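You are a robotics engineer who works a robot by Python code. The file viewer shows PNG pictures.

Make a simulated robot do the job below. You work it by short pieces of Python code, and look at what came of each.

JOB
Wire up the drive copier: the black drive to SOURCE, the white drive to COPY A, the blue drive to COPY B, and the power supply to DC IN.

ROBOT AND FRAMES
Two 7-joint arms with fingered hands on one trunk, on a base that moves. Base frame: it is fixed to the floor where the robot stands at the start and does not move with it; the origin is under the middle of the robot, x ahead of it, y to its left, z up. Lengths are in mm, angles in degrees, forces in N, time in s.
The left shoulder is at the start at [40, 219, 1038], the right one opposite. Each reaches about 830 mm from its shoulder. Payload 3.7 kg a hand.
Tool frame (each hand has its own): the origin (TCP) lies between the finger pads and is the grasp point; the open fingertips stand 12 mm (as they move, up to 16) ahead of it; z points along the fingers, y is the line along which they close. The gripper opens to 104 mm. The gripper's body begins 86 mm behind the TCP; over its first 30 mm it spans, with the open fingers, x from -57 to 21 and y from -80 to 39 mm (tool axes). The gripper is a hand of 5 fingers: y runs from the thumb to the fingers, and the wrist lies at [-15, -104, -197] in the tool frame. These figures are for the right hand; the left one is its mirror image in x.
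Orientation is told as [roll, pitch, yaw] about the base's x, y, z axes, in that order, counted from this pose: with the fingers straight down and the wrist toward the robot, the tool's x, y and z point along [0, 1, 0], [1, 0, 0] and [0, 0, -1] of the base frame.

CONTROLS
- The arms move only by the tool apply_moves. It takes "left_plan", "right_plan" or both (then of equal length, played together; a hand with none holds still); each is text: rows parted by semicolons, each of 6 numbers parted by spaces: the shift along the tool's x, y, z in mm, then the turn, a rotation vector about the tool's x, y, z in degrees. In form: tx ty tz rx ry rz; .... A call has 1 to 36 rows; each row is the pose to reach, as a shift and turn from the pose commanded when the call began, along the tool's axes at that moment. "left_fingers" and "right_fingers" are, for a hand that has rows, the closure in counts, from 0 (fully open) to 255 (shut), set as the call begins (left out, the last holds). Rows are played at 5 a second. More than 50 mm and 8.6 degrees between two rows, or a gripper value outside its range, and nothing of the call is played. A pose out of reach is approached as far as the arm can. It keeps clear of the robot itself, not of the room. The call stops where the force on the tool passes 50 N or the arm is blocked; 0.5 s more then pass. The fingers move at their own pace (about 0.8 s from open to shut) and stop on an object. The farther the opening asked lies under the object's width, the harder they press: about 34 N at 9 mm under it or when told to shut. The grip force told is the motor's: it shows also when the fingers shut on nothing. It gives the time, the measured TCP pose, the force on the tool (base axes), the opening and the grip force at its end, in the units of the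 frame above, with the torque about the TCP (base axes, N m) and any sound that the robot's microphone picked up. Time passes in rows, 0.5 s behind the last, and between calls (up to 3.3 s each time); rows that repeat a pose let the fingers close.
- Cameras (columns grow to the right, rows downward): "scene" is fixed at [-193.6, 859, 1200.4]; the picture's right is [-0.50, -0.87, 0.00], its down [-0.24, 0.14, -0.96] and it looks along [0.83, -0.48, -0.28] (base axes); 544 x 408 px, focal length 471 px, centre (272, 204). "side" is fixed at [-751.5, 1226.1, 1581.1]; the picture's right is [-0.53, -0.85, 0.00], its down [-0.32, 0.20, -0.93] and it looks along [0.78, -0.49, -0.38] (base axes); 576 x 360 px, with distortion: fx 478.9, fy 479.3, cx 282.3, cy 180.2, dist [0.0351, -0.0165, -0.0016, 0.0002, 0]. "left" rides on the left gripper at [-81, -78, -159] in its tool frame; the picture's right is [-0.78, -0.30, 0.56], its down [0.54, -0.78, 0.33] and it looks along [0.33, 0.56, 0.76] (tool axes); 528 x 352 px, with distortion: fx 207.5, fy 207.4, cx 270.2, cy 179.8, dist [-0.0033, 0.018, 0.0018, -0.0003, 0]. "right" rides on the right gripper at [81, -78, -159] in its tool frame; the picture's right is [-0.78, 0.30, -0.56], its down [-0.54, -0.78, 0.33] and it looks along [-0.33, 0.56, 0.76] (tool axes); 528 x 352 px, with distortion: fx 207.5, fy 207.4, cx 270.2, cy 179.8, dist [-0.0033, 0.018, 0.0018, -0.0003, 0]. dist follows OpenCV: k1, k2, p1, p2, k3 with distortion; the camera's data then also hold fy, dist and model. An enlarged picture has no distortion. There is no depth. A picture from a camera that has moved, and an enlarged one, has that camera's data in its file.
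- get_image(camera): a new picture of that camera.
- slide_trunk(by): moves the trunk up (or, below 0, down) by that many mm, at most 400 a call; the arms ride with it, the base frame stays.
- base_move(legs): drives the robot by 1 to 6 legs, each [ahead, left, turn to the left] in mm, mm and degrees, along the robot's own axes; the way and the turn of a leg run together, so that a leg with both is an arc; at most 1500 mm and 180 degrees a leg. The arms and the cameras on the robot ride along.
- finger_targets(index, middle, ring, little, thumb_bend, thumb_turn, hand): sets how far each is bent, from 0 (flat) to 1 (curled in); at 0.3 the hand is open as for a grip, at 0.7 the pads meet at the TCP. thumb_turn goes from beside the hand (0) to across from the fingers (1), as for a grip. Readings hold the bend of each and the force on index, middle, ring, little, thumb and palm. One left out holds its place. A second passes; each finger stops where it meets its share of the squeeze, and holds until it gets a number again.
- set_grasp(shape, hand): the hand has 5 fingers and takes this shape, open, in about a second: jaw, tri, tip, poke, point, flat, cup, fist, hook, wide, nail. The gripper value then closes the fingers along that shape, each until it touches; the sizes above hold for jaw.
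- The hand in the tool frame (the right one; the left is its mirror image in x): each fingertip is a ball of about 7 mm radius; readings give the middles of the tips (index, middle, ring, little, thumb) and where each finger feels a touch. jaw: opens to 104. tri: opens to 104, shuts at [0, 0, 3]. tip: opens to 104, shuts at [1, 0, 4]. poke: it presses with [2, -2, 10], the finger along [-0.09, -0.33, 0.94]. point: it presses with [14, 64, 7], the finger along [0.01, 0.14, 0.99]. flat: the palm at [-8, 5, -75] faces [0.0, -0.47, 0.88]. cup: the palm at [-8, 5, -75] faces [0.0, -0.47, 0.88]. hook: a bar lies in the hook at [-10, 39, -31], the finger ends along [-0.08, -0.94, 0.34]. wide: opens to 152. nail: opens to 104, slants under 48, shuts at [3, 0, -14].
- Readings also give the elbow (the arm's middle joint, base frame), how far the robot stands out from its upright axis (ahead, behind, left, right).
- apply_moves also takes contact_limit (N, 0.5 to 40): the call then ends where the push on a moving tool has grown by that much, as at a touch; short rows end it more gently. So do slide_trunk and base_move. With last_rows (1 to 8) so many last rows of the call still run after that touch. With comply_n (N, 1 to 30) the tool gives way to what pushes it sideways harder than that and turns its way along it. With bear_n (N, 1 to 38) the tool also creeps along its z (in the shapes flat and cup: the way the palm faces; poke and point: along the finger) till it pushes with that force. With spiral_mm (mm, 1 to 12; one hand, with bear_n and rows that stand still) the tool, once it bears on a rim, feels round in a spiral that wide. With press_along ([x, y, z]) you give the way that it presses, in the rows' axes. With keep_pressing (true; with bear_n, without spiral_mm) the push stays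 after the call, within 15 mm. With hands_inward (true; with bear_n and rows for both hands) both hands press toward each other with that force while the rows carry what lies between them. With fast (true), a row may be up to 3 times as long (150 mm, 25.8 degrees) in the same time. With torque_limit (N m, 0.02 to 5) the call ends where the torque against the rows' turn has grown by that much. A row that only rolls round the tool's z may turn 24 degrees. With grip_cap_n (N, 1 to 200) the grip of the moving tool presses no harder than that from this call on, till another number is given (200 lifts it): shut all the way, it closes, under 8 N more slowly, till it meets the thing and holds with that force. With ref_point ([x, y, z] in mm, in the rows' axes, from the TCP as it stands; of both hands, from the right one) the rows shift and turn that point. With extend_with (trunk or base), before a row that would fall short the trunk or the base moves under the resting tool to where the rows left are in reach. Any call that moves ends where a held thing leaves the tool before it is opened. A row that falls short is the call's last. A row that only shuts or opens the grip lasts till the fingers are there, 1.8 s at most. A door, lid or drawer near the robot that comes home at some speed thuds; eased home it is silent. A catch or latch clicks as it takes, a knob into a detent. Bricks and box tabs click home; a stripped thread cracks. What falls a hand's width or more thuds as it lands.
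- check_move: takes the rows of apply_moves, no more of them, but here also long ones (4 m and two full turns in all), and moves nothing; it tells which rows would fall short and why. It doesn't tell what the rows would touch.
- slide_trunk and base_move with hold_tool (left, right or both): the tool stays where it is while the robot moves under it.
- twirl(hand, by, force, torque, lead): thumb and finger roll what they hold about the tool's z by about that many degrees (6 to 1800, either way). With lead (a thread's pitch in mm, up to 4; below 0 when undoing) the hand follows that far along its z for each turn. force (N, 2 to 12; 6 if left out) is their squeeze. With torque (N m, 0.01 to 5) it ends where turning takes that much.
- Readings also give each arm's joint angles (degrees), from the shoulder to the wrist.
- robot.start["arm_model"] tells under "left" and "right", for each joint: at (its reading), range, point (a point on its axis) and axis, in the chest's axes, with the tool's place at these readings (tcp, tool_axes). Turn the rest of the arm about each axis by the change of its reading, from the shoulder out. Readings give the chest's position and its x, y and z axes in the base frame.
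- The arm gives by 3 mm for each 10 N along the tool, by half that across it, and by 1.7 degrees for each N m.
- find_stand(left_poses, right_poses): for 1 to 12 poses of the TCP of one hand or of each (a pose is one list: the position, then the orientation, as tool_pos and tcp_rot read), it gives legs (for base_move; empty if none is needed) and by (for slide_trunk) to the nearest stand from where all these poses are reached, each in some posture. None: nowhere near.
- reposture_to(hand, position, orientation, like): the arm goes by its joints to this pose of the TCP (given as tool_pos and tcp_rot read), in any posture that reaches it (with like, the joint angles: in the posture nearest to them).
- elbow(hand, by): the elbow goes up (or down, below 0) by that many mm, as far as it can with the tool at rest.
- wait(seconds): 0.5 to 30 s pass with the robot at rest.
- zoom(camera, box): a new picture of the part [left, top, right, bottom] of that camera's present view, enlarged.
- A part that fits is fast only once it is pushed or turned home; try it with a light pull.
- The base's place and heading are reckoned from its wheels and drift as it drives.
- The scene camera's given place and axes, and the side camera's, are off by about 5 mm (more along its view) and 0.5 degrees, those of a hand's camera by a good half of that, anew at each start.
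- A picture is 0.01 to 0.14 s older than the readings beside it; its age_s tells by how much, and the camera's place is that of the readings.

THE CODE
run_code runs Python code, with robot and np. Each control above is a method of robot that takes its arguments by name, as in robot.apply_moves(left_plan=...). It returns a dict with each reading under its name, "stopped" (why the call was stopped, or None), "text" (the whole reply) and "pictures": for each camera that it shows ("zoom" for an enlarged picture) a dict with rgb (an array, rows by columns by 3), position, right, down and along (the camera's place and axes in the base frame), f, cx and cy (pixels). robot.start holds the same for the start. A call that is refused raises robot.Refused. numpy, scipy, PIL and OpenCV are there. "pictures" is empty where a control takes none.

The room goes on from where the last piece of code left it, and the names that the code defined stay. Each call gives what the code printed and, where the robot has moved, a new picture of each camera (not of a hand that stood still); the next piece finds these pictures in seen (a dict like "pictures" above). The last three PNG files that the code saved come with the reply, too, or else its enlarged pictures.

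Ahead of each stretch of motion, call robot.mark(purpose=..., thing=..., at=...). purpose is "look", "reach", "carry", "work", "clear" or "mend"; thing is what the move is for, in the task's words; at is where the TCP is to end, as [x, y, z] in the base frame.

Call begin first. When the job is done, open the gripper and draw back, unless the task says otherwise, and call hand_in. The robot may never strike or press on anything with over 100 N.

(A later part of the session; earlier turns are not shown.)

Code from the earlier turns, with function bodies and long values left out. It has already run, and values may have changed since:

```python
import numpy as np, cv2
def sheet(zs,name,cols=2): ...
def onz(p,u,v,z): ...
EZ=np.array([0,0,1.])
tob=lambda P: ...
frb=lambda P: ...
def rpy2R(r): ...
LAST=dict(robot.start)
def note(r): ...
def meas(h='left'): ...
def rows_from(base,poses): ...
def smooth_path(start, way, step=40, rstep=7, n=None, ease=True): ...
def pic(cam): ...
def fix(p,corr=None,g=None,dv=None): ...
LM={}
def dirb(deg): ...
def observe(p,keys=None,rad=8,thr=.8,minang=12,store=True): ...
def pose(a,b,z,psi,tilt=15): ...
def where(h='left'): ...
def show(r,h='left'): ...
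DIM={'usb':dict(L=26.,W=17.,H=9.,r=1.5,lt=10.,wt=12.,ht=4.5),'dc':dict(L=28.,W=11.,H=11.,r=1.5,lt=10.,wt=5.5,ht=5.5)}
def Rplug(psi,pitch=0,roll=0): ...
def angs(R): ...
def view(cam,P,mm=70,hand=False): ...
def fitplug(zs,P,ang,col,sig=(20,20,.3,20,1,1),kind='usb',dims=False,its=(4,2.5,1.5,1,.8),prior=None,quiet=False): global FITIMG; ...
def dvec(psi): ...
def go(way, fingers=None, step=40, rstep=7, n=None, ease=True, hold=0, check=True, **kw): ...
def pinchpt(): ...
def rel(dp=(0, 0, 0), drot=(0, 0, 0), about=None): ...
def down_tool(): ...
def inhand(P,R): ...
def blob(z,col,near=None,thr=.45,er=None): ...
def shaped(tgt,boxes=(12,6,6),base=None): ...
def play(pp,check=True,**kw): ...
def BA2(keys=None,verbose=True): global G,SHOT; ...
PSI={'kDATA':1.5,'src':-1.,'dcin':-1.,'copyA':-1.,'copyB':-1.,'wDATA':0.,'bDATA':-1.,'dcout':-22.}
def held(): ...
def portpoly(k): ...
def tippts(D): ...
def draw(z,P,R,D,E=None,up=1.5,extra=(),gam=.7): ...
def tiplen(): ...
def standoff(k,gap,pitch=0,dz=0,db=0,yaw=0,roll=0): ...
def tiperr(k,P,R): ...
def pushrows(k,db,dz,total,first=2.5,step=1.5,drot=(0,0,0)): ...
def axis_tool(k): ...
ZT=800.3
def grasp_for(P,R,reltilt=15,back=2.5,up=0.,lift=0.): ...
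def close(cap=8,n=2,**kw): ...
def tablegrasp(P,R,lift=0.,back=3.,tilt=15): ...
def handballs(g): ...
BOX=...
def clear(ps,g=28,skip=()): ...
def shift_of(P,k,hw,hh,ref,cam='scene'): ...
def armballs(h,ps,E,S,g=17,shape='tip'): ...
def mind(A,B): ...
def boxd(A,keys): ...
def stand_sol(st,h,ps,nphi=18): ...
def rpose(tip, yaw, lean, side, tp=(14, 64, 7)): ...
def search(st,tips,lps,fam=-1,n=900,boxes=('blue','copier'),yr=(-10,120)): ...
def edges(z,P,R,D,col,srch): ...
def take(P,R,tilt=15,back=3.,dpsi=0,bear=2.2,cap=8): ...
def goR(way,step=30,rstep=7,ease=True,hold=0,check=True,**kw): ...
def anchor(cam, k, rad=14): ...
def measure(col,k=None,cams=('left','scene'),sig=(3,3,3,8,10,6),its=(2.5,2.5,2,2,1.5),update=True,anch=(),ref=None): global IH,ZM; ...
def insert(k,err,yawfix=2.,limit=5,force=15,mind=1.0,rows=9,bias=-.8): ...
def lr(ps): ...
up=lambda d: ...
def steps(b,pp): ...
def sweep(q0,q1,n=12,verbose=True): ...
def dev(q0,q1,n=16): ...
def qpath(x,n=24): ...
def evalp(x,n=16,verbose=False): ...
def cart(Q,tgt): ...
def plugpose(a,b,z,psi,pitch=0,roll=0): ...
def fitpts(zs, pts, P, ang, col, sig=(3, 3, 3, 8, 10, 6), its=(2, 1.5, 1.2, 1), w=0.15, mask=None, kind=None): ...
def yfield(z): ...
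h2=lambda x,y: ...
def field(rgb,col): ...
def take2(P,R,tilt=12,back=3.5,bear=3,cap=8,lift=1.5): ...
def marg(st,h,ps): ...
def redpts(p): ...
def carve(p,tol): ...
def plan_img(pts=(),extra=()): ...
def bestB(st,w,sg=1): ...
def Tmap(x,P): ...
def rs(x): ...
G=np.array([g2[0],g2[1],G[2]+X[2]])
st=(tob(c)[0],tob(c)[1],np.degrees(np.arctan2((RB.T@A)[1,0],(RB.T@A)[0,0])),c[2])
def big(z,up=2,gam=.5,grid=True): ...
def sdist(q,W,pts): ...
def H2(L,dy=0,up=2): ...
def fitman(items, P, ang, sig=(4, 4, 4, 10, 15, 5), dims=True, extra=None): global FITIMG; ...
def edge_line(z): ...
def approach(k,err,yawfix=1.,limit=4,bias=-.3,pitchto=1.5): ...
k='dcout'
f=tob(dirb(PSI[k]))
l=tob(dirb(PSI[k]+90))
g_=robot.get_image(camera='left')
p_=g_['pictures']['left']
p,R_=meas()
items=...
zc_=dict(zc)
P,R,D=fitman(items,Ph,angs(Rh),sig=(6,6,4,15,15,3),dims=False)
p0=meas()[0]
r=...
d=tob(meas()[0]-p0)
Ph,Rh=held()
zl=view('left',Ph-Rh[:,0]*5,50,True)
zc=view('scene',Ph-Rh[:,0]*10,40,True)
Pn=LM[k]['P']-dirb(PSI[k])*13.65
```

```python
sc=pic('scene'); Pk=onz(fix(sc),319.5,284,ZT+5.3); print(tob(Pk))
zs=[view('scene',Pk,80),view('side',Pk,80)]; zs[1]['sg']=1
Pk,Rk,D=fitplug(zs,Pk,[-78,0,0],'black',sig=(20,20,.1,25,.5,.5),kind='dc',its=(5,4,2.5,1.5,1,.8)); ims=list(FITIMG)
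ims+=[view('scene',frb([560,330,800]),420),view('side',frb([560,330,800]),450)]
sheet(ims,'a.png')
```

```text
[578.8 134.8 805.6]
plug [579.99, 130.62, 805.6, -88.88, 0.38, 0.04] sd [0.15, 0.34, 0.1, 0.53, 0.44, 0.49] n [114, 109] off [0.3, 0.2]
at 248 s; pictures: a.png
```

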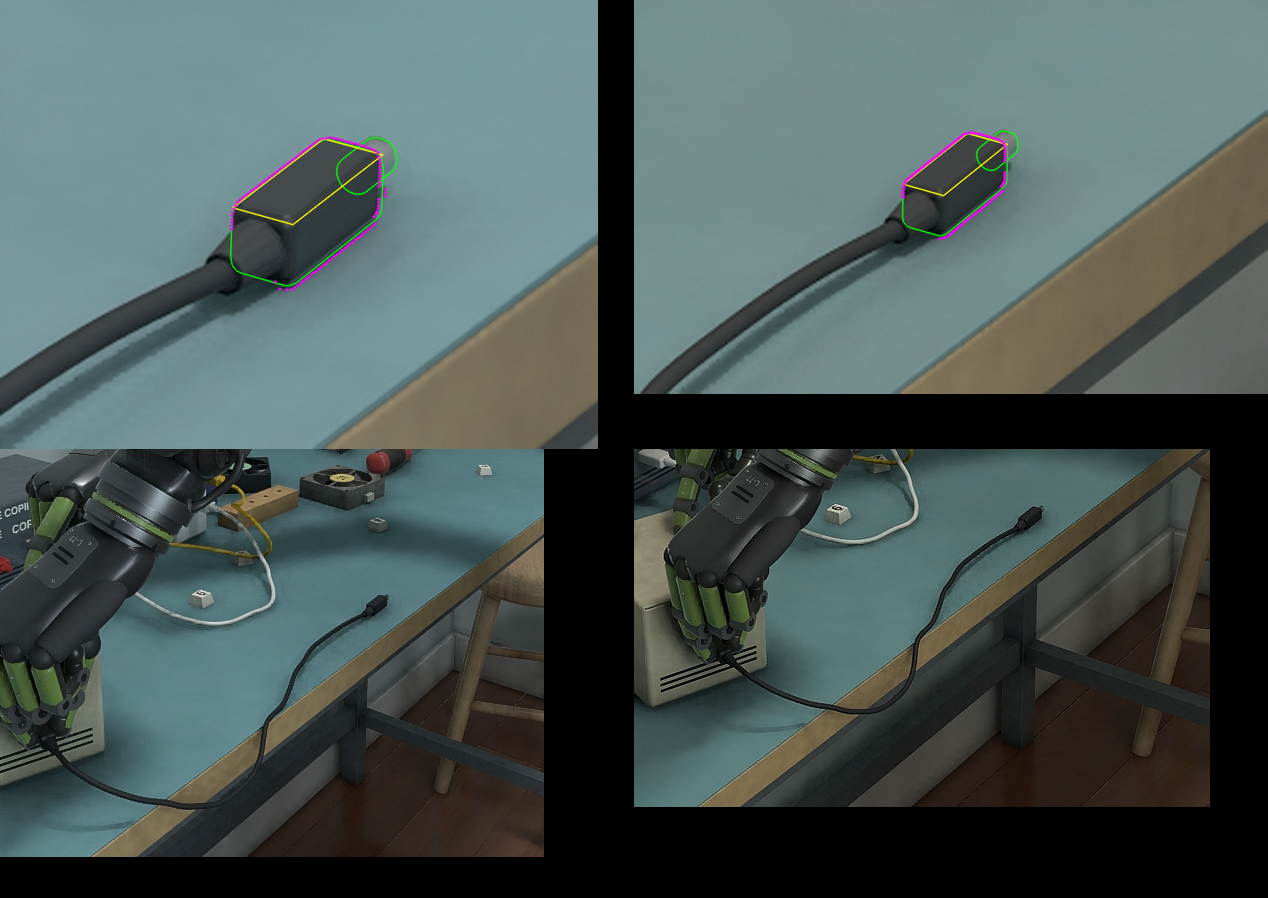

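```python
Rr=Rplug(angs(Rk)[0]); TL=9
wayL=[rel(-f*12+EZ*22),pose(600,470,905,-28,5),pose(592,300,905,-65,7),tablegrasp(Pk,Rr,lift=60,tilt=TL,back=3),tablegrasp(Pk,Rr,lift=24,tilt=TL,back=3)]
pr,Rr_=meas('right'); park=(frb([638,-143,1164]),rpy2R([-21.6,-12.6,81.7]))
wayR=[(pr+frb([0,-6,35]),Rr_),rpose((695,220,1040),70,5,12),park]
N=24; ppL=smooth_path(meas(),wayL,n=N); ppR=smooth_path(meas('right'),wayR,n=18); ppR+= [ppR[-1]]*(N-18)
print(steps(meas(),ppL),steps(meas('right'),ppR))
t=robot.check_move(left_plan=rows_from(meas(),ppL),right_plan=rows_from(meas('right'),ppR))['text']; print(t)
worst=1e9
for i in range(0,N,2):
    sl,S1=stand_sol(st,'left',ppL[i],24); sl=sl[(sl[:,5]>0)&(sl[:,2]<0)&(sl[:,0]>0)]; sr,S2=stand_sol(st,'right',ppR[i],18); sr=sr[(sr[:,5]<0)&(sr[:,2]<-40)&(sr[:,0]>30)]
    if len(sl) and len(sr): d_=mind(armballs('left',ppL[i],sl[0,8:],S1),armballs('right',ppR[i],sr[0,8:],S2,40,'point')); worst=min(worst,d_); print(i,int(d_),int(sl[0,7]),clear(ppL[i],24),end=' | ')
if 'every row is in reach' in t and worst>20:
    robot.mark(purpose='clear',thing='the power plug in DC OUT',at=[float(v) for v in wayL[0][0]])
    r=play([rel(-f*2),rel(-f*4),rel(-f*5.5),rel(-f*7+EZ*2)],left_fingers=200,check=False)
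    robot.mark(purpose='reach',thing='the power lead\'s plug for DC IN',at=[float(v) for v in tablegrasp(Pk,Rr,tilt=TL,back=3)[0]])
    ppL=smooth_path(meas(),wayL,n=N); ppR=smooth_path(meas('right'),wayR,n=18); ppR+= [ppR[-1]]*(N-17); ppL+=[ppL[-1]]
    r=note(robot.apply_moves(left_plan=rows_from(meas(),ppL),right_plan=rows_from(meas('right'),ppR))); show(r); print(r['right_joint angles'])
    zs=[view('left',Pk,70,True),view('scene',Pk,70,True),view('side',Pk,70,True)]; zs[2]['sg']=1
    Pk,Rk,D=fitplug(zs,Pk,[angs(Rk)[0],0,0],'black',sig=(20,20,.5,20,1,.5),kind='dc',its=(4,3,2.5,1.5,1,.8)); print(pinchpt())
    sheet(FITIMG+[view('scene',LM['dcout']['P']-dirb(PSI['dcout'])*10,70)],'a.png')
```

```text
(np.float64(30.228300570364766), np.float64(4.046236390801981)) (np.float64(43.94541197189495), np.float64(3.071365728597434))
every row is in reach
left fingertips at the last pose, as now bent (base frame): [[492.0, 359.0, 835.0], [473.0, 372.0, 896.0], [464.0, 387.0, 900.0], [458.0, 398.0, 902.0], [474.0, 353.0, 837.0]]
right fingertips at the last pose, as now bent (base frame): [[634.0, 197.0, 1179.0], [622.0, 118.0, 1227.0], [634.0, 111.0, 1237.0], [643.0, 108.0, 1245.0], [615.0, 164.0, 1196.0]]
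0 38 20 {'index-psu': 13.2, 'thumb-psu': 10.0} | 2 44 15 {} | 4 68 9 {} | 6 93 6 {'index-psu': 14.8} | 8 117 5 {} | 10 143 5 {} | 12 177 7 {} | 14 214 9 {} | 16 218 14 {} | 18 191 21 {} | 20 184 20 {} | 22 201 17 {} | t 249.3 stopped None | a b z psi tilt roll [620.3 497.6 853.9 -17.    2.6   0.2] F [ 0.1 -0.3  0. ] T [-0.01, 0.02, 0.03]
  gap 23.3 grip 0.1 [0.0, 0.0, 0.0, 0.0, 0.1, 0.0] tips [-0.4, 18.5, 3.8] [0.6, -19.2, 3.1] q [87.7, 45.6, -122.0, 120.8, -129.3, 95.0, -24.0] elbow [ 494.8  649.7 1190.4]
  >> ["left joints allow a turn about the tool's z of: [110.0, -230.0]"]
t 255.5 stopped None | a b z psi tilt roll [582.4 134.2 834.7 -88.7   9.1   0.1] F [0.3 0.3 0.2] T [0.02, -0.02, 0.0]
  gap 23.3 grip 0.1 [0.0, 0.0, 0.0, 0.0, 0.1, 0.0] tips [-0.4, 18.5, 3.8] [0.6, -19.2, 3.1] q [82.6, -0.8, -121.6, 113.5, -147.5, 80.7, -45.8] elbow [ 586.   417.8 1161.3]
  >> ["left joints allow a turn about the tool's z of: [30.0, -310.0]", "right joints allow a turn about the tool's z of: [50.0, -170.0]"]
[110.3, 98.9, -80.0, 123.3, 109.3, -64.4, -33.8]
plug [578.56, 129.04, 805.03, -88.92, 0.31, 0.24] sd [0.21, 0.17, 0.44, 0.58, 0.61, 0.47] n [77, 103, 98] off [-2.2, -0.6, -1.8, -0.4]
(array([600.9, 133.7, 831. ]), array([563.2, 133.9, 831.5]))
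at 255 s; pictures: scene, right, left, side, a.png
```

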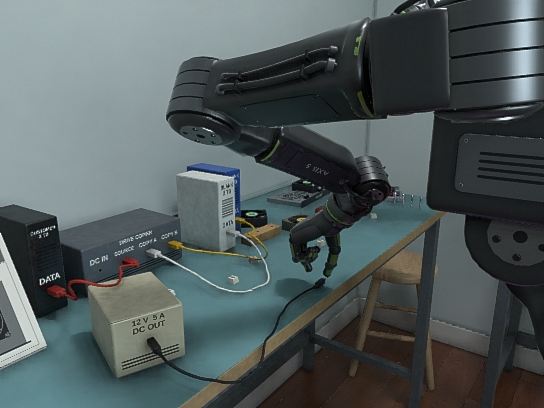

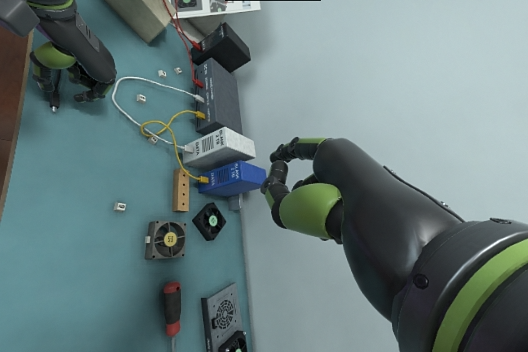

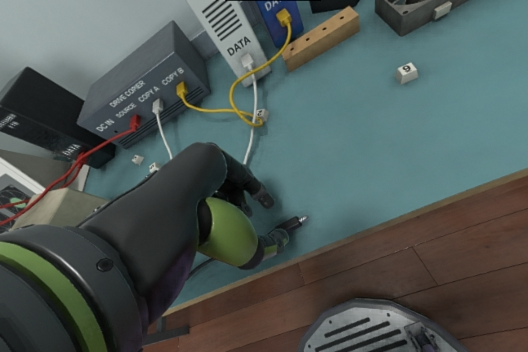

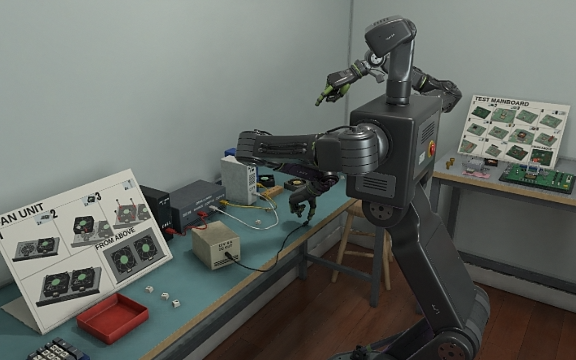

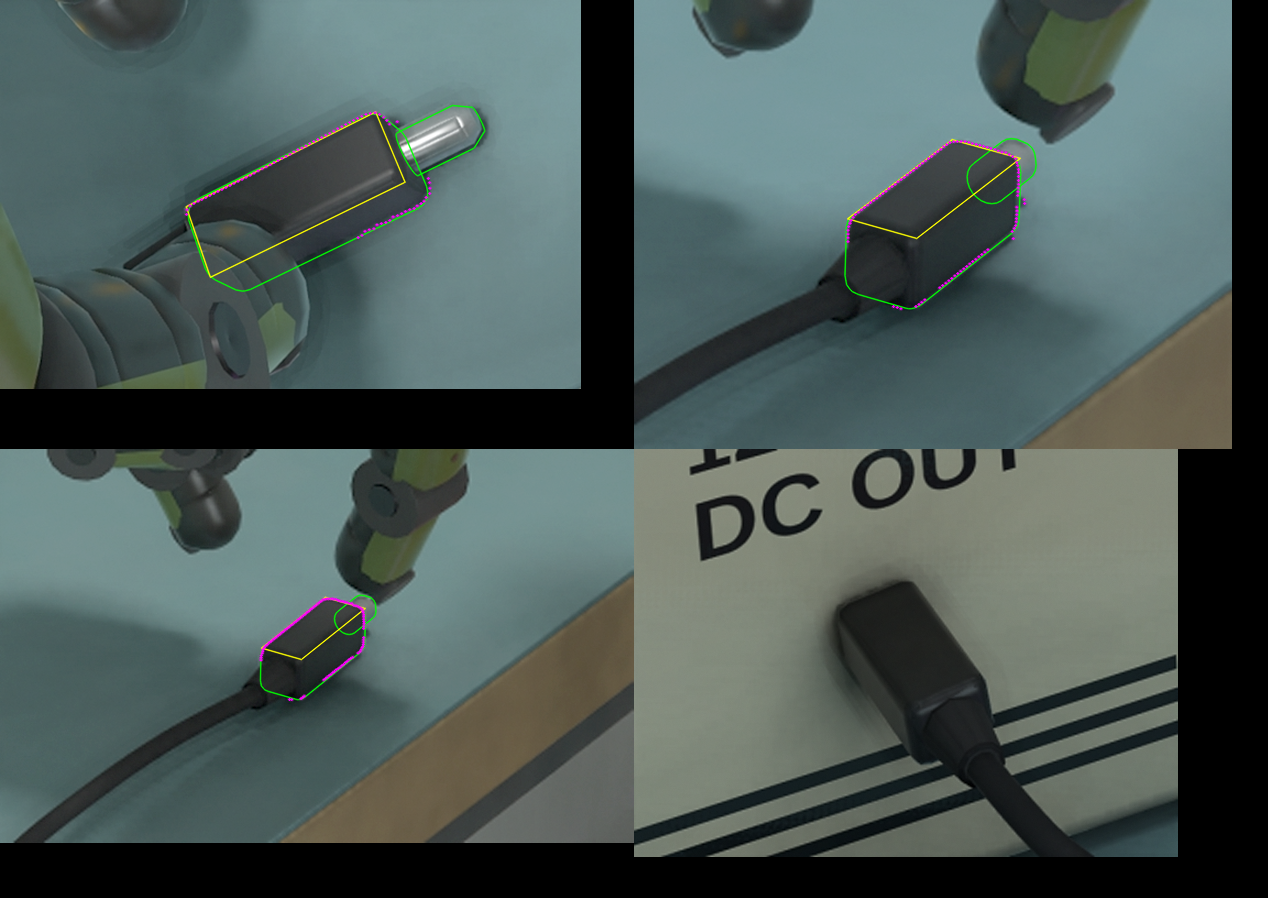

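```python
Rr=Rplug(-88.9); Pg=Pk+frb(dvec(-88.9+90))*(-1.0)
r=go([tablegrasp(Pg,Rr,lift=9,tilt=TL,back=3),tablegrasp(Pg,Rr,lift=1.0,tilt=TL,back=3)],step=5,ease=False,contact_limit=4); print(pinchpt())
if pinchpt()[1][2]<ZT+13.5:
    r=play([meas()]*3,check=False,bear_n=3,press_along=down_tool()); print(pinchpt())
    r=close(8,3,bear_n=3,press_along=down_tool())
IH=inhand(Pk,Rr); print(IH[0])
Ph,Rh=held(); zl=view('left',Ph+Rh[:,0]*4,55,True); zc=view('scene',Ph,70,True)
sheet([draw(zl,Ph,Rh,DIM['dc'],None,1.1,gam=.6),draw(zc,Ph,Rh,DIM['dc'],None,1.1,gam=.6)],'a.png')
```

```text
t 256.8 stopped None | a b z psi tilt roll [579.7 133.4 813.9 -88.7   8.7   0.4] F [ 0.2 -0.6  0.6] T [0.0, 0.0, 0.02]
  gap 23.3 grip 0.0 [0.0, 0.0, 0.0, 0.0, 0.0, 0.0] tips [-0.4, 18.5, 3.8] [0.6, -19.2, 3.1] q [80.1, -1.9, -123.9, 111.0, -150.0, 80.2, -44.9] elbow [ 579.8  412.1 1144.7]
  >> ["left joints allow a turn about the tool's z of: [20.0, -310.0]"]
(array([598.3, 132.9, 810.3]), array([560.6, 133.1, 810.6]))
t 257.9 stopped None | a b z psi tilt roll [581.3 133.2 812.1 -88.6   8.8   0.4] F [-1.1  0.9  6. ] T [0.04, 0.12, -0.05]
  gap 22.5 grip 0.0 [0.0, 0.1, 0.0, 0.0, 6.3, 0.1] tips [-0.4, 18.5, 3.8] [-0.3, -19.0, 2.4] q [79.9, -1.9, -124.1, 110.7, -150.2, 80.0, -44.8] elbow [ 583.6  412.9 1143.6]
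  >> ["left joints allow a turn about the tool's z of: [20.0, -310.0]"]
(array([599.8, 132.7, 808.5]), array([562.3, 132.1, 809.6]))
t 260.3 stopped None | a b z psi tilt roll [581.7 133.1 812.2 -88.6   8.7   0.4] F [-0.2  0.4  2.8] T [0.0, 0.05, 0.01]
  gap 2.7 grip 7.9 [8.9, 0.1, 0.0, 0.0, 11.7, 0.0] tips [-2.4, 8.4, 3.6] [0.6, -12.2, 2.7] q [79.9, -1.9, -124.0, 110.7, -150.1, 80.0, -44.9] elbow [ 583.6  412.9 1143.6]
  >> ["left joints allow a turn about the tool's z of: [20.0, -310.0]"]
(array([590.2, 130.4, 809.1]), array([569.5, 133. , 809.4])) ['left_touch: [[-1.1, 2.8, 3.8], -, -, -, [2.0, -7.6, 5.3]]']
[-2.9 -3.3  7.7]
at 260 s; pictures: scene, left, side, a.png
```

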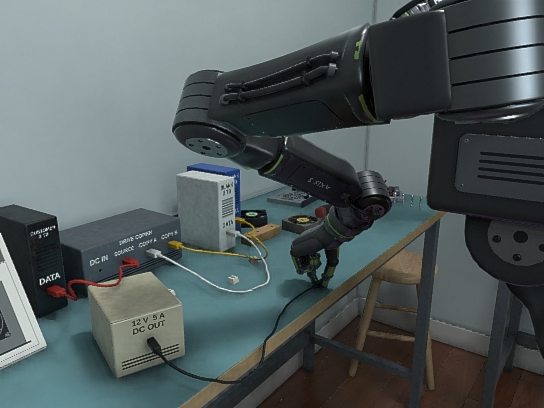

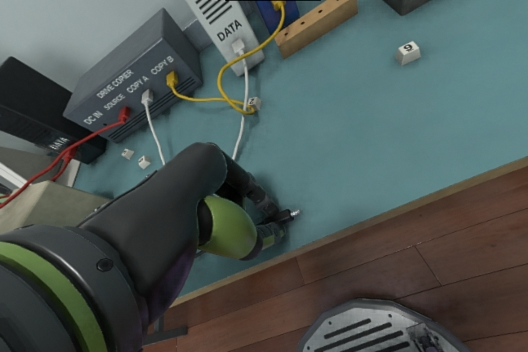

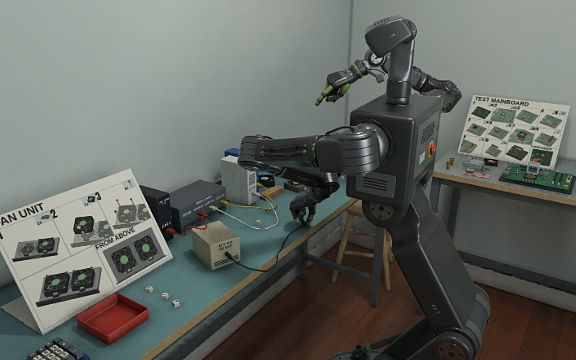

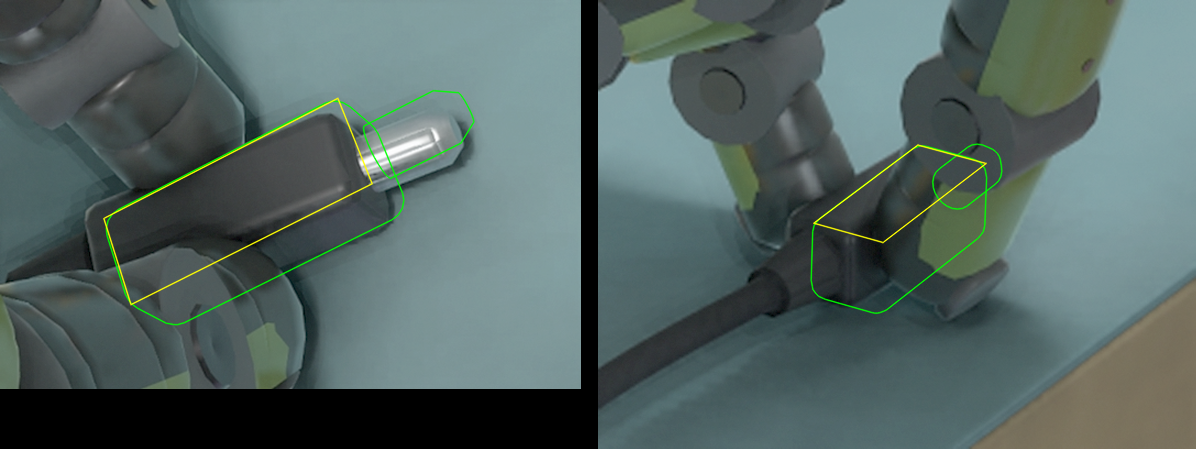

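```python
IH=(np.array([-2.6,-1.6,7.3]),meas()[1].T@Rplug(-91,0,0))
robot.mark(purpose='carry',thing='the power lead\'s plug to DC IN',at=[float(v) for v in standoff('dcin',10)[0]])
way=[plugpose(582,138,835,-89),plugpose(600,200,895,-72),plugpose(660,295,935,-42),plugpose(745,350,935,-14),plugpose(812,376,918,-2)]
pp=[rel((0,0,0)),rel((0,0,1))]+smooth_path(rel((0,0,1)),way,step=20,rstep=5); print(len(pp),[clear(w,5) for w in way+[standoff('dcin',10),standoff('dcin',-10)]])
print(robot.check_move(left_plan=rows_from(meas(),pp+[standoff('dcin',10),standoff('dcin',-16)]))['text'].split('\n')[0])
r=play(pp+[pp[-1]],left_fingers=255,grip_cap_n=11); print(pinchpt())
o=anchor('left','dcin'); o2=anchor('scene','dcin')
Ph,Rh=held(); zl=view('left',Ph+Rh[:,0]*4,55,True); zc=view('scene',Ph,60,True); zp=view('left',LM['dcin']['P'],50)
sheet([draw(zl,Ph,Rh,DIM['dc'],None,1.1,gam=.6),draw(zc,Ph,Rh,DIM['dc'],None,1.1,gam=.6),draw(zp,None,None,None,None,1.1,extra=[portpoly('dcin')])],'a.png')
```

```text
24 [{}, {}, {}, {}, {}, {}, {'index-copier': 6.9, 'thumb-copier': 6.2}]
every row is in reach
t 265.4 stopped None | a b z psi tilt roll [807.7 376.3 922.5   0.    8.6   0.2] F [ 0.5 -0.6 -0.2] T [-0.01, 0.03, 0.01]
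  gap 2.8 grip 4.7 [5.3, 0.0, 0.0, 0.0, 5.4, 0.0] tips [-1.4, 7.6, 4.2] [0.6, -12.2, 2.7] q [90.7, 11.9, -110.6, 70.2, -109.2, 98.1, -30.1] elbow [ 585.3  488.1 1207.8]
  >> ["left joints allow a turn about the tool's z of: [130.0, -70.0]"]
(array([809.7, 383.9, 918.6]), array([807.5, 364.1, 919.7]))
left port match 0.37 [-10.5  -4. ] shift [ -0.2 -10.3  -4.3]
scene port match 0.99 [0.3 0.2] shift [0.2 0.2 0.1]
at 265 s; pictures: scene, left, side, a.png
```

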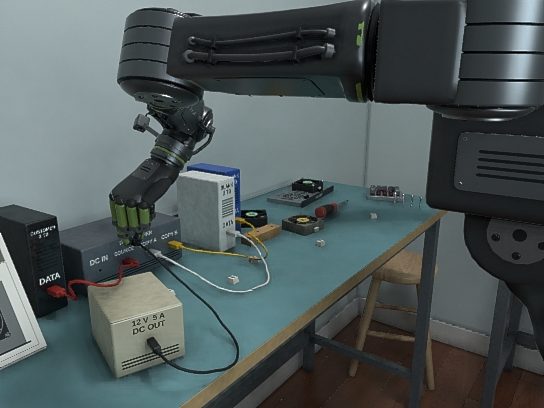

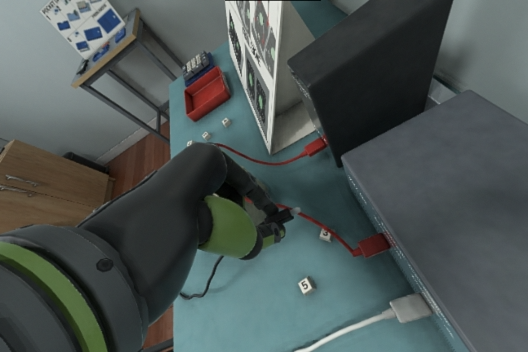

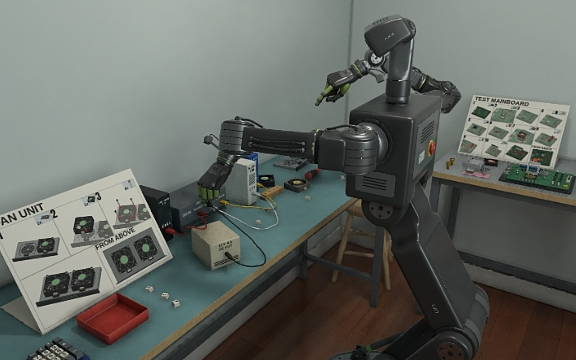

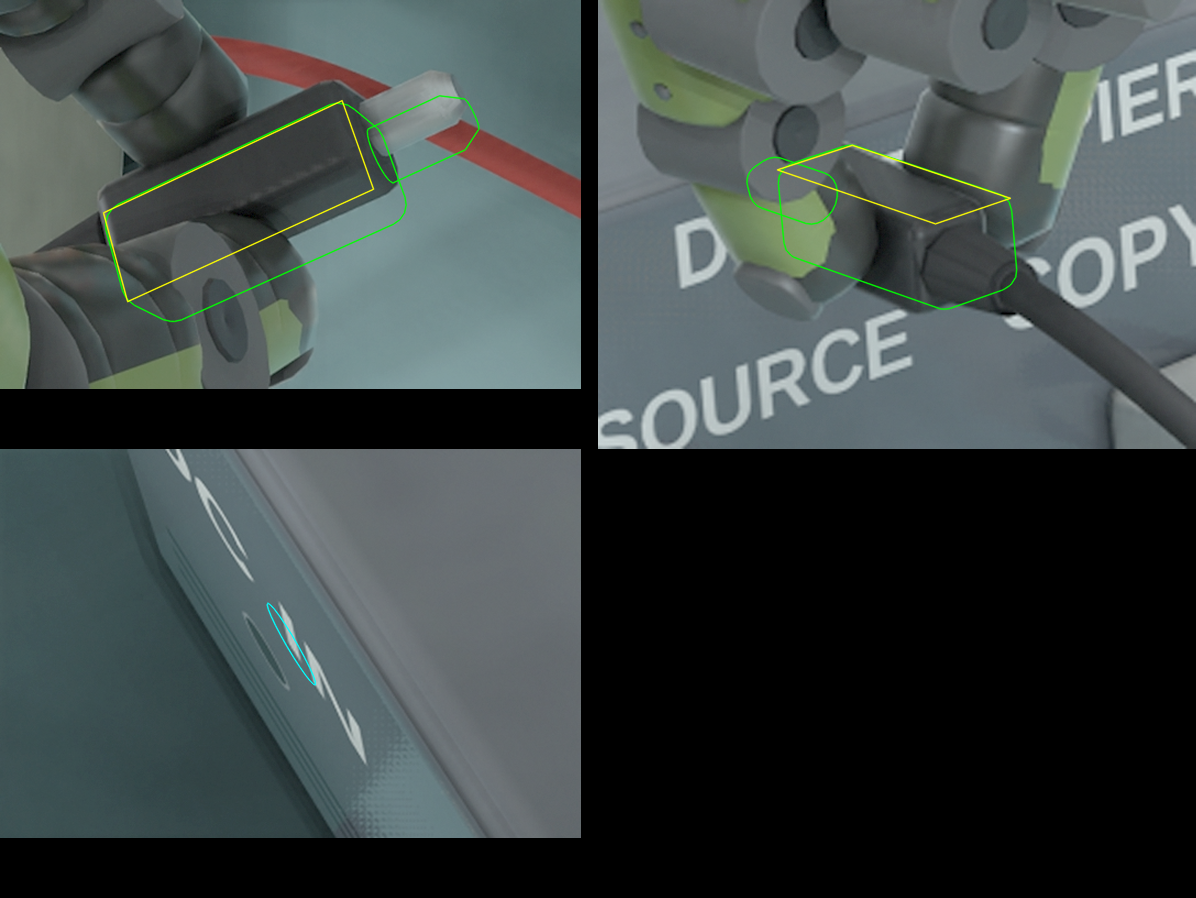

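```python
u,v=(265.5+.5)/1.1-.5,(651-449+.5)/1.1-.5
Pin=onz(fix(zp),u,v,LM['dcin']['P'][2]); print('port in the hand camera frame minus map',tob(Pin-LM['dcin']['P']))
print(observe(pic('left'),['key5','key3'],store=False))
zl=view('left',Ph+Rh[:,0]*5,50,True); zc=view('scene',Ph-Rh[:,0]*6,42,True)
sheet([big(zl),big(zc)],'a.png',1)
```

```text
port in the hand camera frame minus map [-2.1  0.4  0. ]
{'key5': (0.95, np.float64(-0.9), np.float64(1.8)), 'key3': (0.83, np.float64(-0.7), np.float64(2.0))}
at 265 s; pictures: a.png
```

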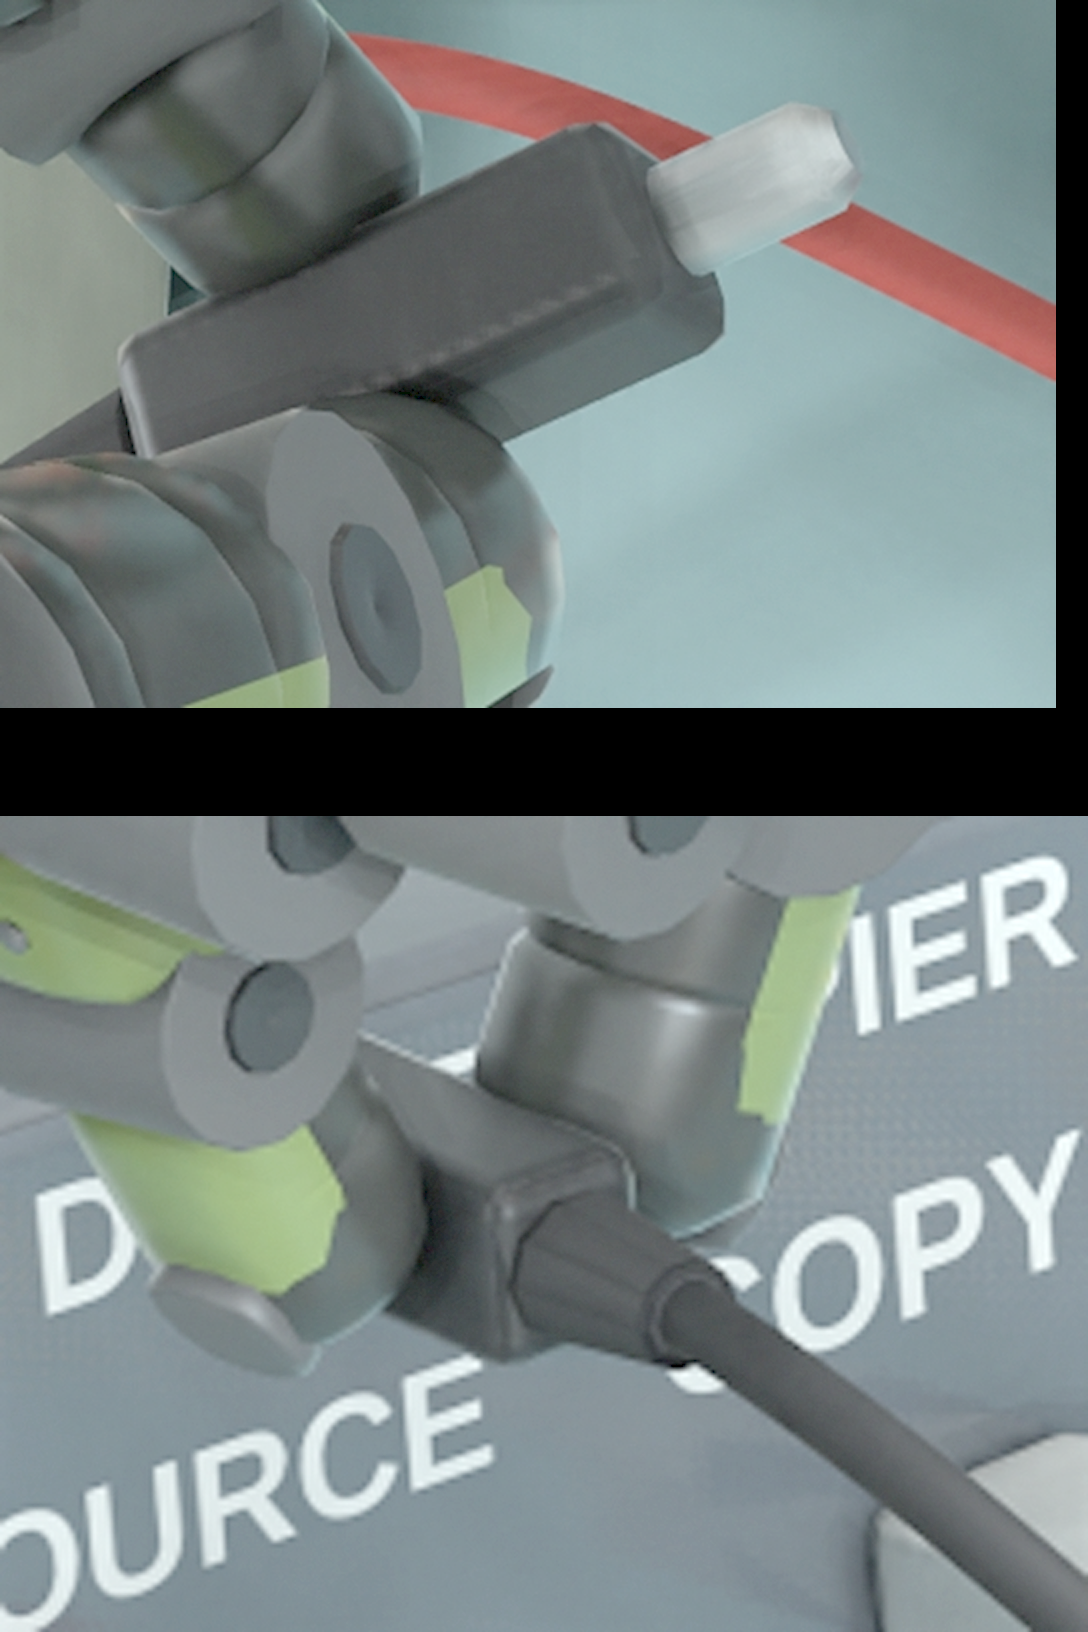

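```python
def shiftmap(d):
    global G
    for k in LM: LM[k]['P']=LM[k]['P']+frb(d)
    for k,v in list(BOX.items()): BOX[k]=(v[0]+d[0],v[1]+d[1],*v[2:])
    G=np.array(G)+[frb(d)[0],frb(d)[1],0]
shiftmap([-1.9,.6,0])
items=[(zl,.01,{'body':H2([(425,194),(500,158),(570,126),(600,123),(630,143),(658,162),(722,300),(723,330),(705,352),(600,399),(506,441),(200,301),(135,333),(119,355),(124,385)]),'pin':H2([(665,160),(730,130),(785,104),(718,268),(780,240),(845,209),(832,113),(858,178)])}),
 (zc,.6,{'body':H2([(365,1035),(420,1058),(470,1078),(390,1310),(440,1335),(495,1361),(515,1360),(545,1348),(634,1195),(630,1165)],816),'rel':H2([(686,1315)],816)})]
P,R,D=fitman(items,Ph,[-1,4,0],sig=(6,6,4,15,15,6),dims=False); print(inhand(P,R)[0],angs(R),where()); sheet(FITIMG,'a.png')
```

```text
plug [811.65, 377.15, 916.25, -3.99, 3.42, 4.06, 27.3, 10.5, 2.1, 5.5, 9.9, 9.4] sd [0.13, 0.22, 0.44, 0.23, 0.31, 1.33] off [0.0, -0.0, 0.4, 0.2] max res 0.26
[-3.   0.8  6.8] [-4.   3.4  4.1] [807.7 376.3 922.5   0.    8.6   0.2]
at 265 s; pictures: a.png
```

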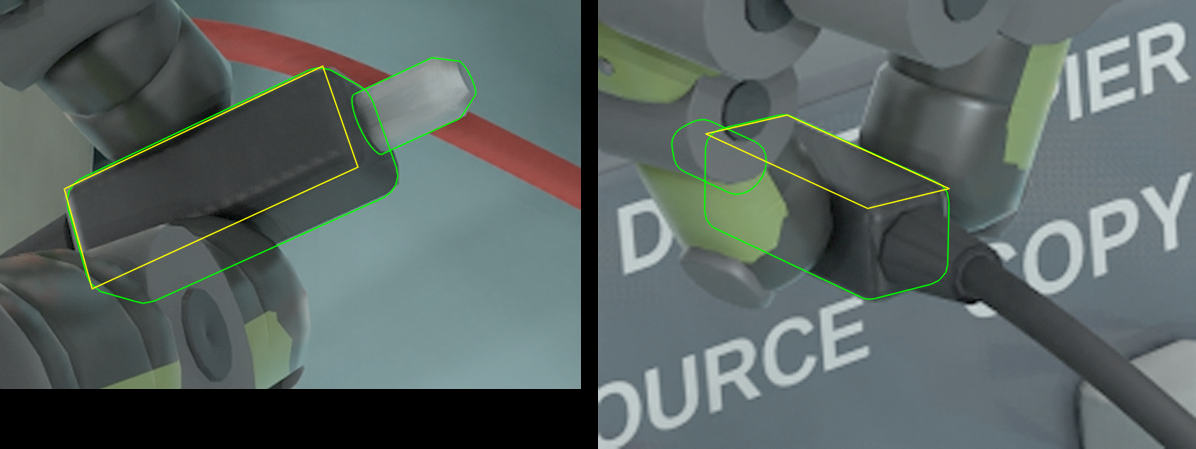

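```python
IH=inhand(P,R); kw=dict(pitch=2,roll=4,yaw=0)
way=[standoff('dcin',20,dz=58,db=-2,**kw),standoff('dcin',10,dz=28,**kw),standoff('dcin',8,**kw)]
print([clear(w,5) for w in way+[standoff('dcin',-9.5,**kw)]])
r=go(way,step=11,hold=2,fingers=255,grip_cap_n=13); print(pinchpt())
Ph,Rh=held(); print(tiperr('dcin',Ph,Rh))
zl=view('left',Ph+Rh[:,0]*5,50,True); zc=view('scene',Ph+Rh[:,0]*6,55,True)
sheet([draw(z,Ph,Rh,DIM['dc'],None,2,gam=.5,extra=[portpoly('dcin')]) for z in (zl,zc)],'a.png',1)
```

```text
[{}, {}, {}, {'index-copier': 7.0, 'thumb-copier': 5.7}]
t 268.5 stopped None | a b z psi tilt roll [860.3 389.2 850.6   3.    7.5   0.5] F [-0.3 -0.4  0.1] T [-0.03, 0.06, 0.0]
  gap 1.9 grip 5.7 [6.5, 0.0, 0.0, 0.0, 6.4, 0.0] tips [-1.5, 8.5, 5.5] [0.6, -12.2, 2.7] q [79.6, -0.9, -112.7, 34.9, -110.8, 88.1, -44.5] elbow [ 582.5  415.9 1148.1]
  >> ["left joints allow a turn about the tool's z of: [120.0, -10.0]"]
(array([862.1, 397.9, 845.4]), array([860.7, 377.1, 847.7]))
[-5.73, 1.34, -0.01, 0.14, 2.3, 4.28]
at 268 s; pictures: scene, left, side, a.png
```

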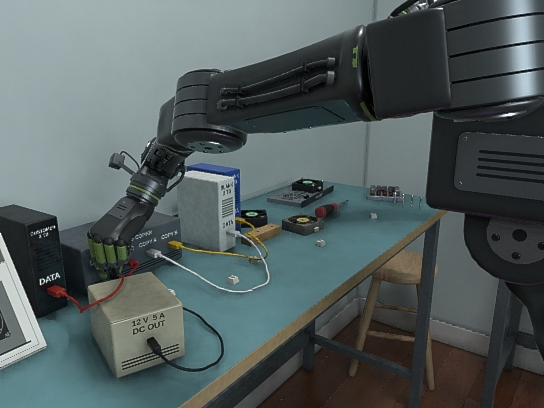

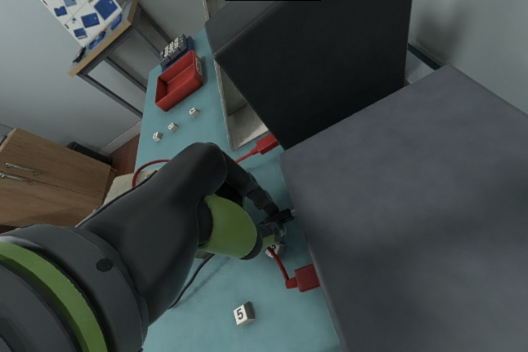

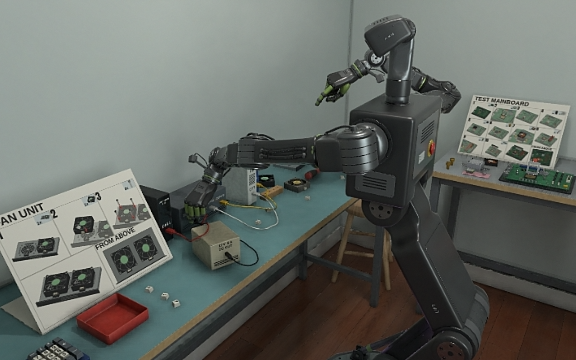

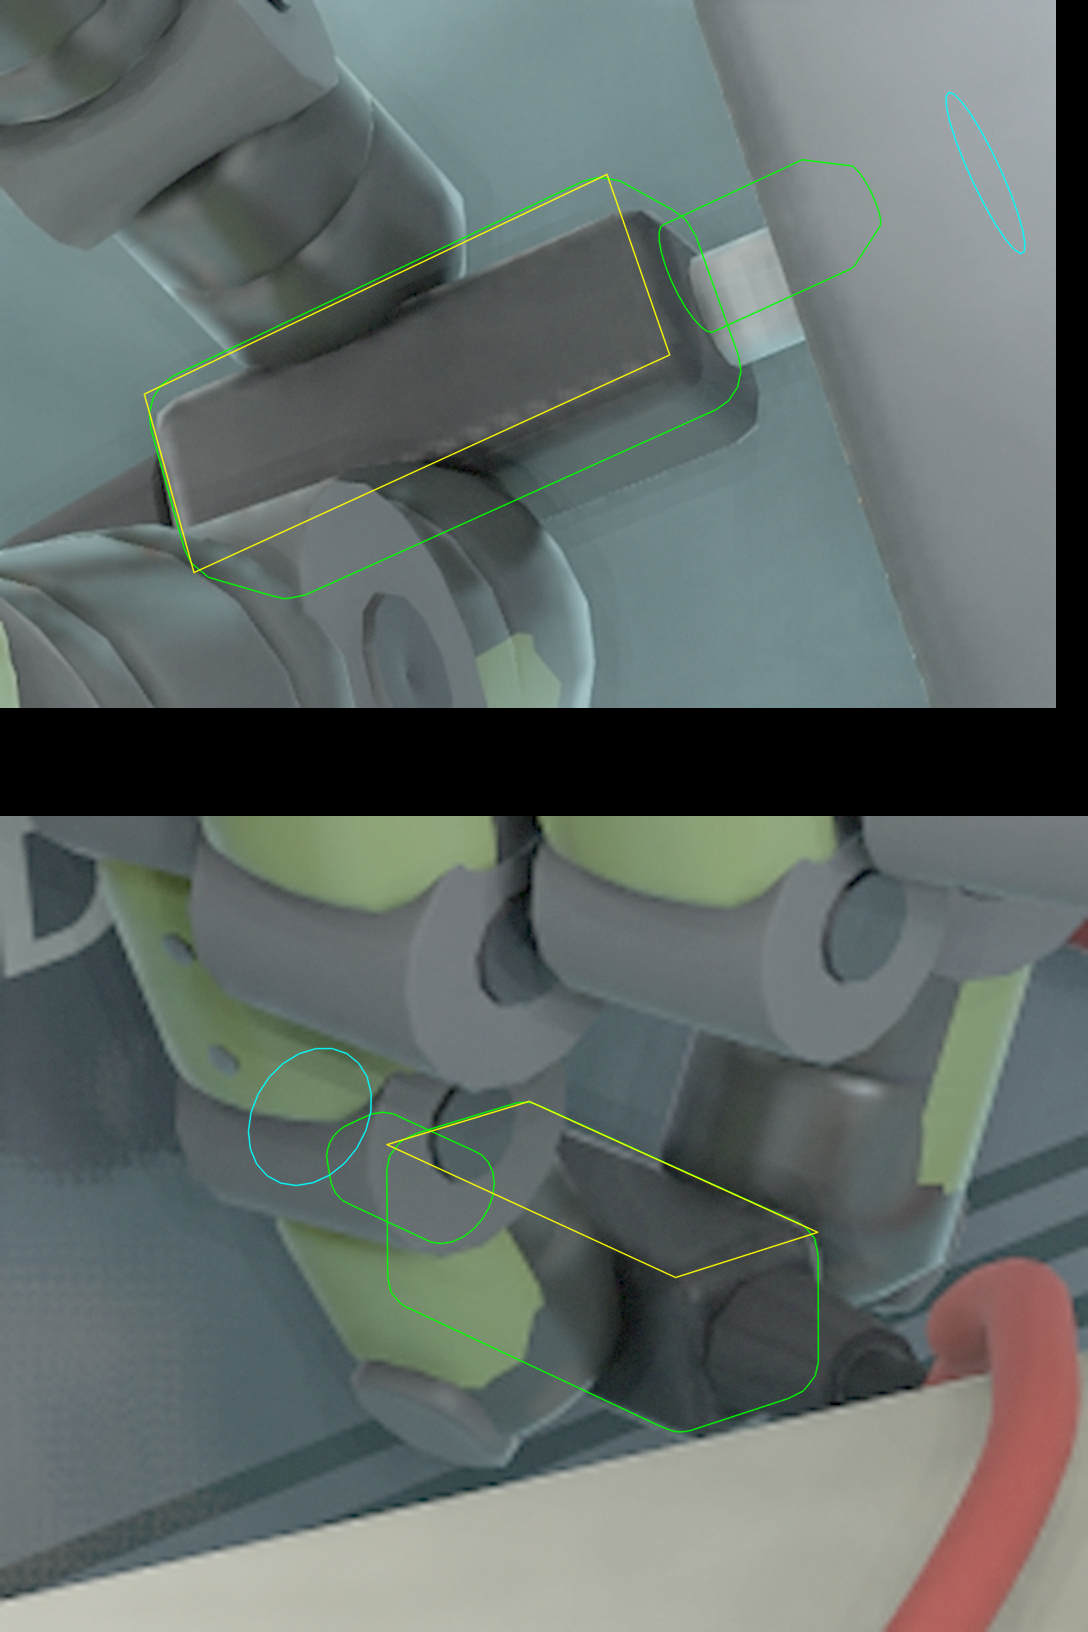

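```python
print(observe(pic('left'),['key5'],store=False))
Pk_=LM['src']['P']-dirb(PSI['src'])*13.8; print(tob(Pk_)); fitplug([view('left',Pk_,60)],Pk_,[PSI['src'],0,0],'red',sig=(4,4,.05,3,.3,.3)); im=FITIMG[0]
items=[(zl,.01,{'body':H2([(470,277),(545,244),(620,212),(643,210),(670,231),(697,253),(757,390),(757,420),(738,443),(640,483),(548,519),(240,372),(175,398),(157,420),(160,450)]),'pin':H2([(705,252),(765,227),(748,364),(803,340)])}),
 (zc,.5,{'body':H2([(565,1133),(610,1149),(660,1167),(585,1392),(640,1417),(690,1436),(817,1275)],816),'rel':H2([(876,1378)],816)})]
P,R,D=fitman(items,Ph,[-3,2,4],sig=(6,6,4,15,15,6),dims=False); print(tiperr('dcin',P,R),inhand(P,R)[0]); sheet(FITIMG+[im,view('scene',frb([700,400,830]),330)],'a.png')
f=tob(dirb(PSI['dcin'])); l=tob(dirb(PSI['dcin']+90))
print(robot.check_move(left_plan=rows_from(meas(),[rel(f*d_) for d_ in(8,16,20,24,28,32)]))['text'].split('\n')[0]); print(LAST['chest position'])
```

```text
{'key5': (0.95, np.float64(1.1), np.float64(-0.9))}
[878.  333.8 845.2]
plug [878.44, 332.83, 845.23, -1.03, 0.0, 0.01] sd [0.11, 0.12, 0.05, 0.57, 0.3, 0.3] n [45] off []
plug [864.11, 389.07, 843.42, -1.7, -1.26, 3.64, 27.3, 10.5, 2.1, 5.5, 9.9, 9.4] sd [0.15, 0.2, 0.42, 0.27, 0.32, 1.35] off [-0.0, 0.0, -0.4, 0.4] max res 0.53
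[-5.7, -0.2, -2.31, -0.57, -1.26, 3.64] [-2.8 -0.4  7.6]
left hand would fall short: row 4, 5, 6 (row 4: the arm is stretched; short by 6.0 mm and 0.0 degrees; the last pose is in reach with the trunk moved by -100.0 mm; with extend_with the robot looks for a place from which the rows are in reach)
[140.2, 283.8, 1211.4]
at 268 s; pictures: scene, side, a.png
```

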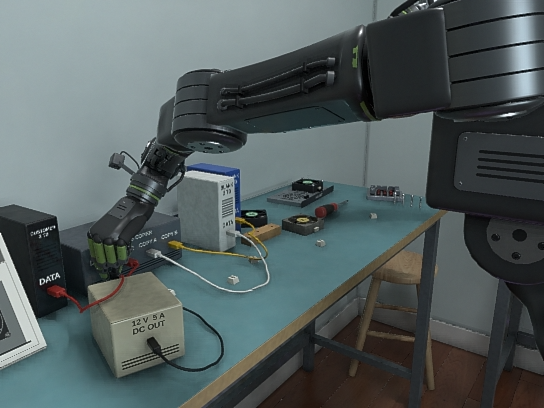

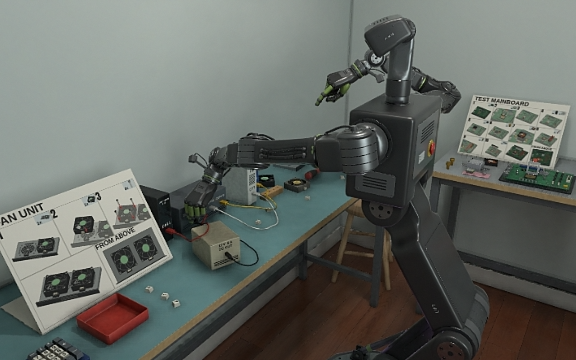

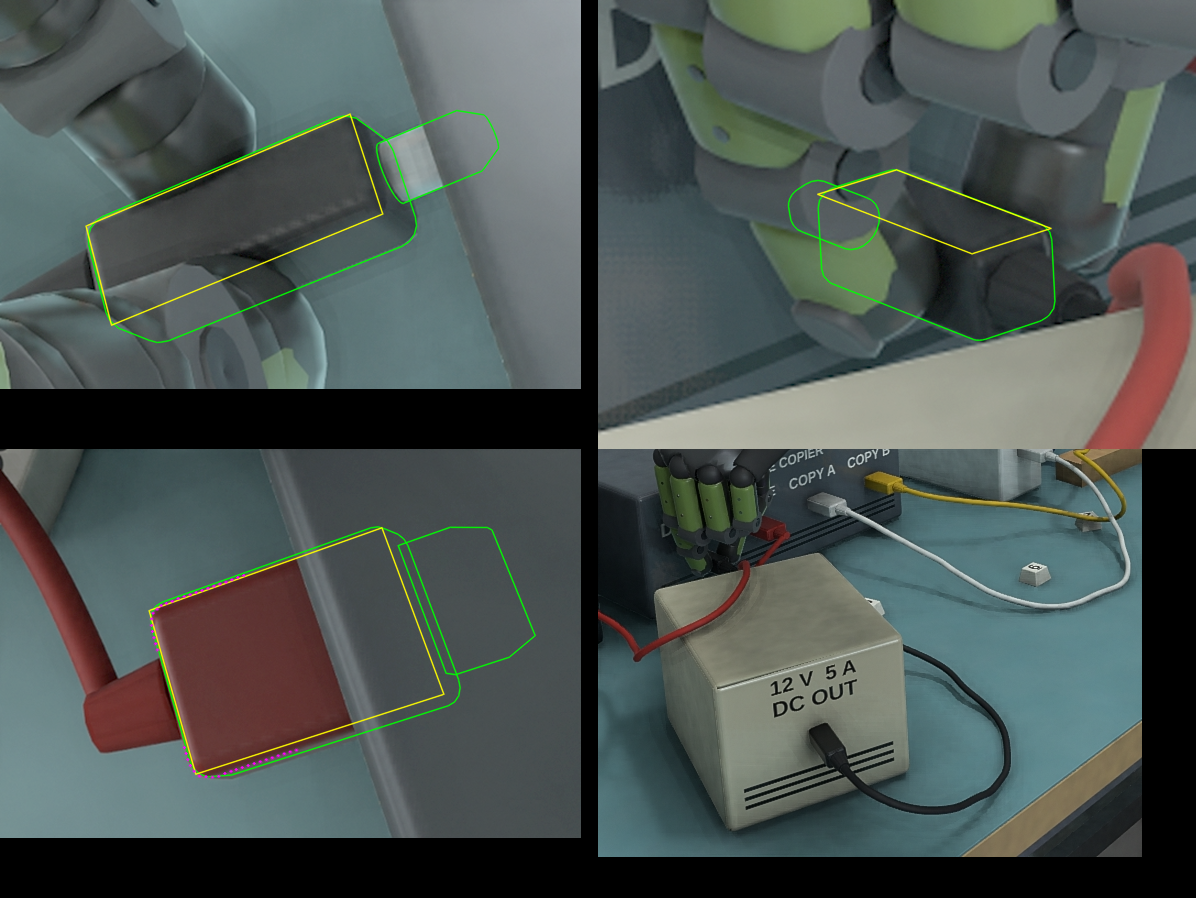

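```python
shiftmap([.6,-1.0,0])
P,R,D=fitman(items,P,angs(R),sig=(6,6,4,15,15,6),dims=False); err=tiperr('dcin',P,R); print(err,inhand(P,R)[0]); IH=inhand(P,R)
Ph,Rh=held(); tip=Ph+Rh[:,0]*tiplen(); dr=np.array([0,0,1-err[3]])+l*(err[4]-2.5)
print(robot.check_move(left_plan=rows_from(meas(),[rel(f*d_-EZ*err[2],dr,about=tip) for d_ in(8,16,20,24,28,32,36)]))['text'].split('\n')[0])
```

```text
plug [864.21, 388.9, 843.77, -1.65, -1.22, 3.8, 27.3, 10.5, 2.1, 5.5, 9.9, 9.4] sd [0.14, 0.19, 0.4, 0.27, 0.33, 1.35] off [-0.0, 0.0, -0.1, 0.3] max res 0.49
[-6.21, 0.64, -1.94, -0.52, -1.22, 3.8] [-3.  -0.6  7.3]
left hand would fall short: row 6, 7 (row 6: joint 4 at its end (1 is at the shoulder); short by 6.0 mm and 0.0 degrees; the last pose is in reach with the trunk moved by -50.0 mm; with extend_with the robot looks for a place from which the rows are in reach)
at 268 s; pictures: scene, side
```

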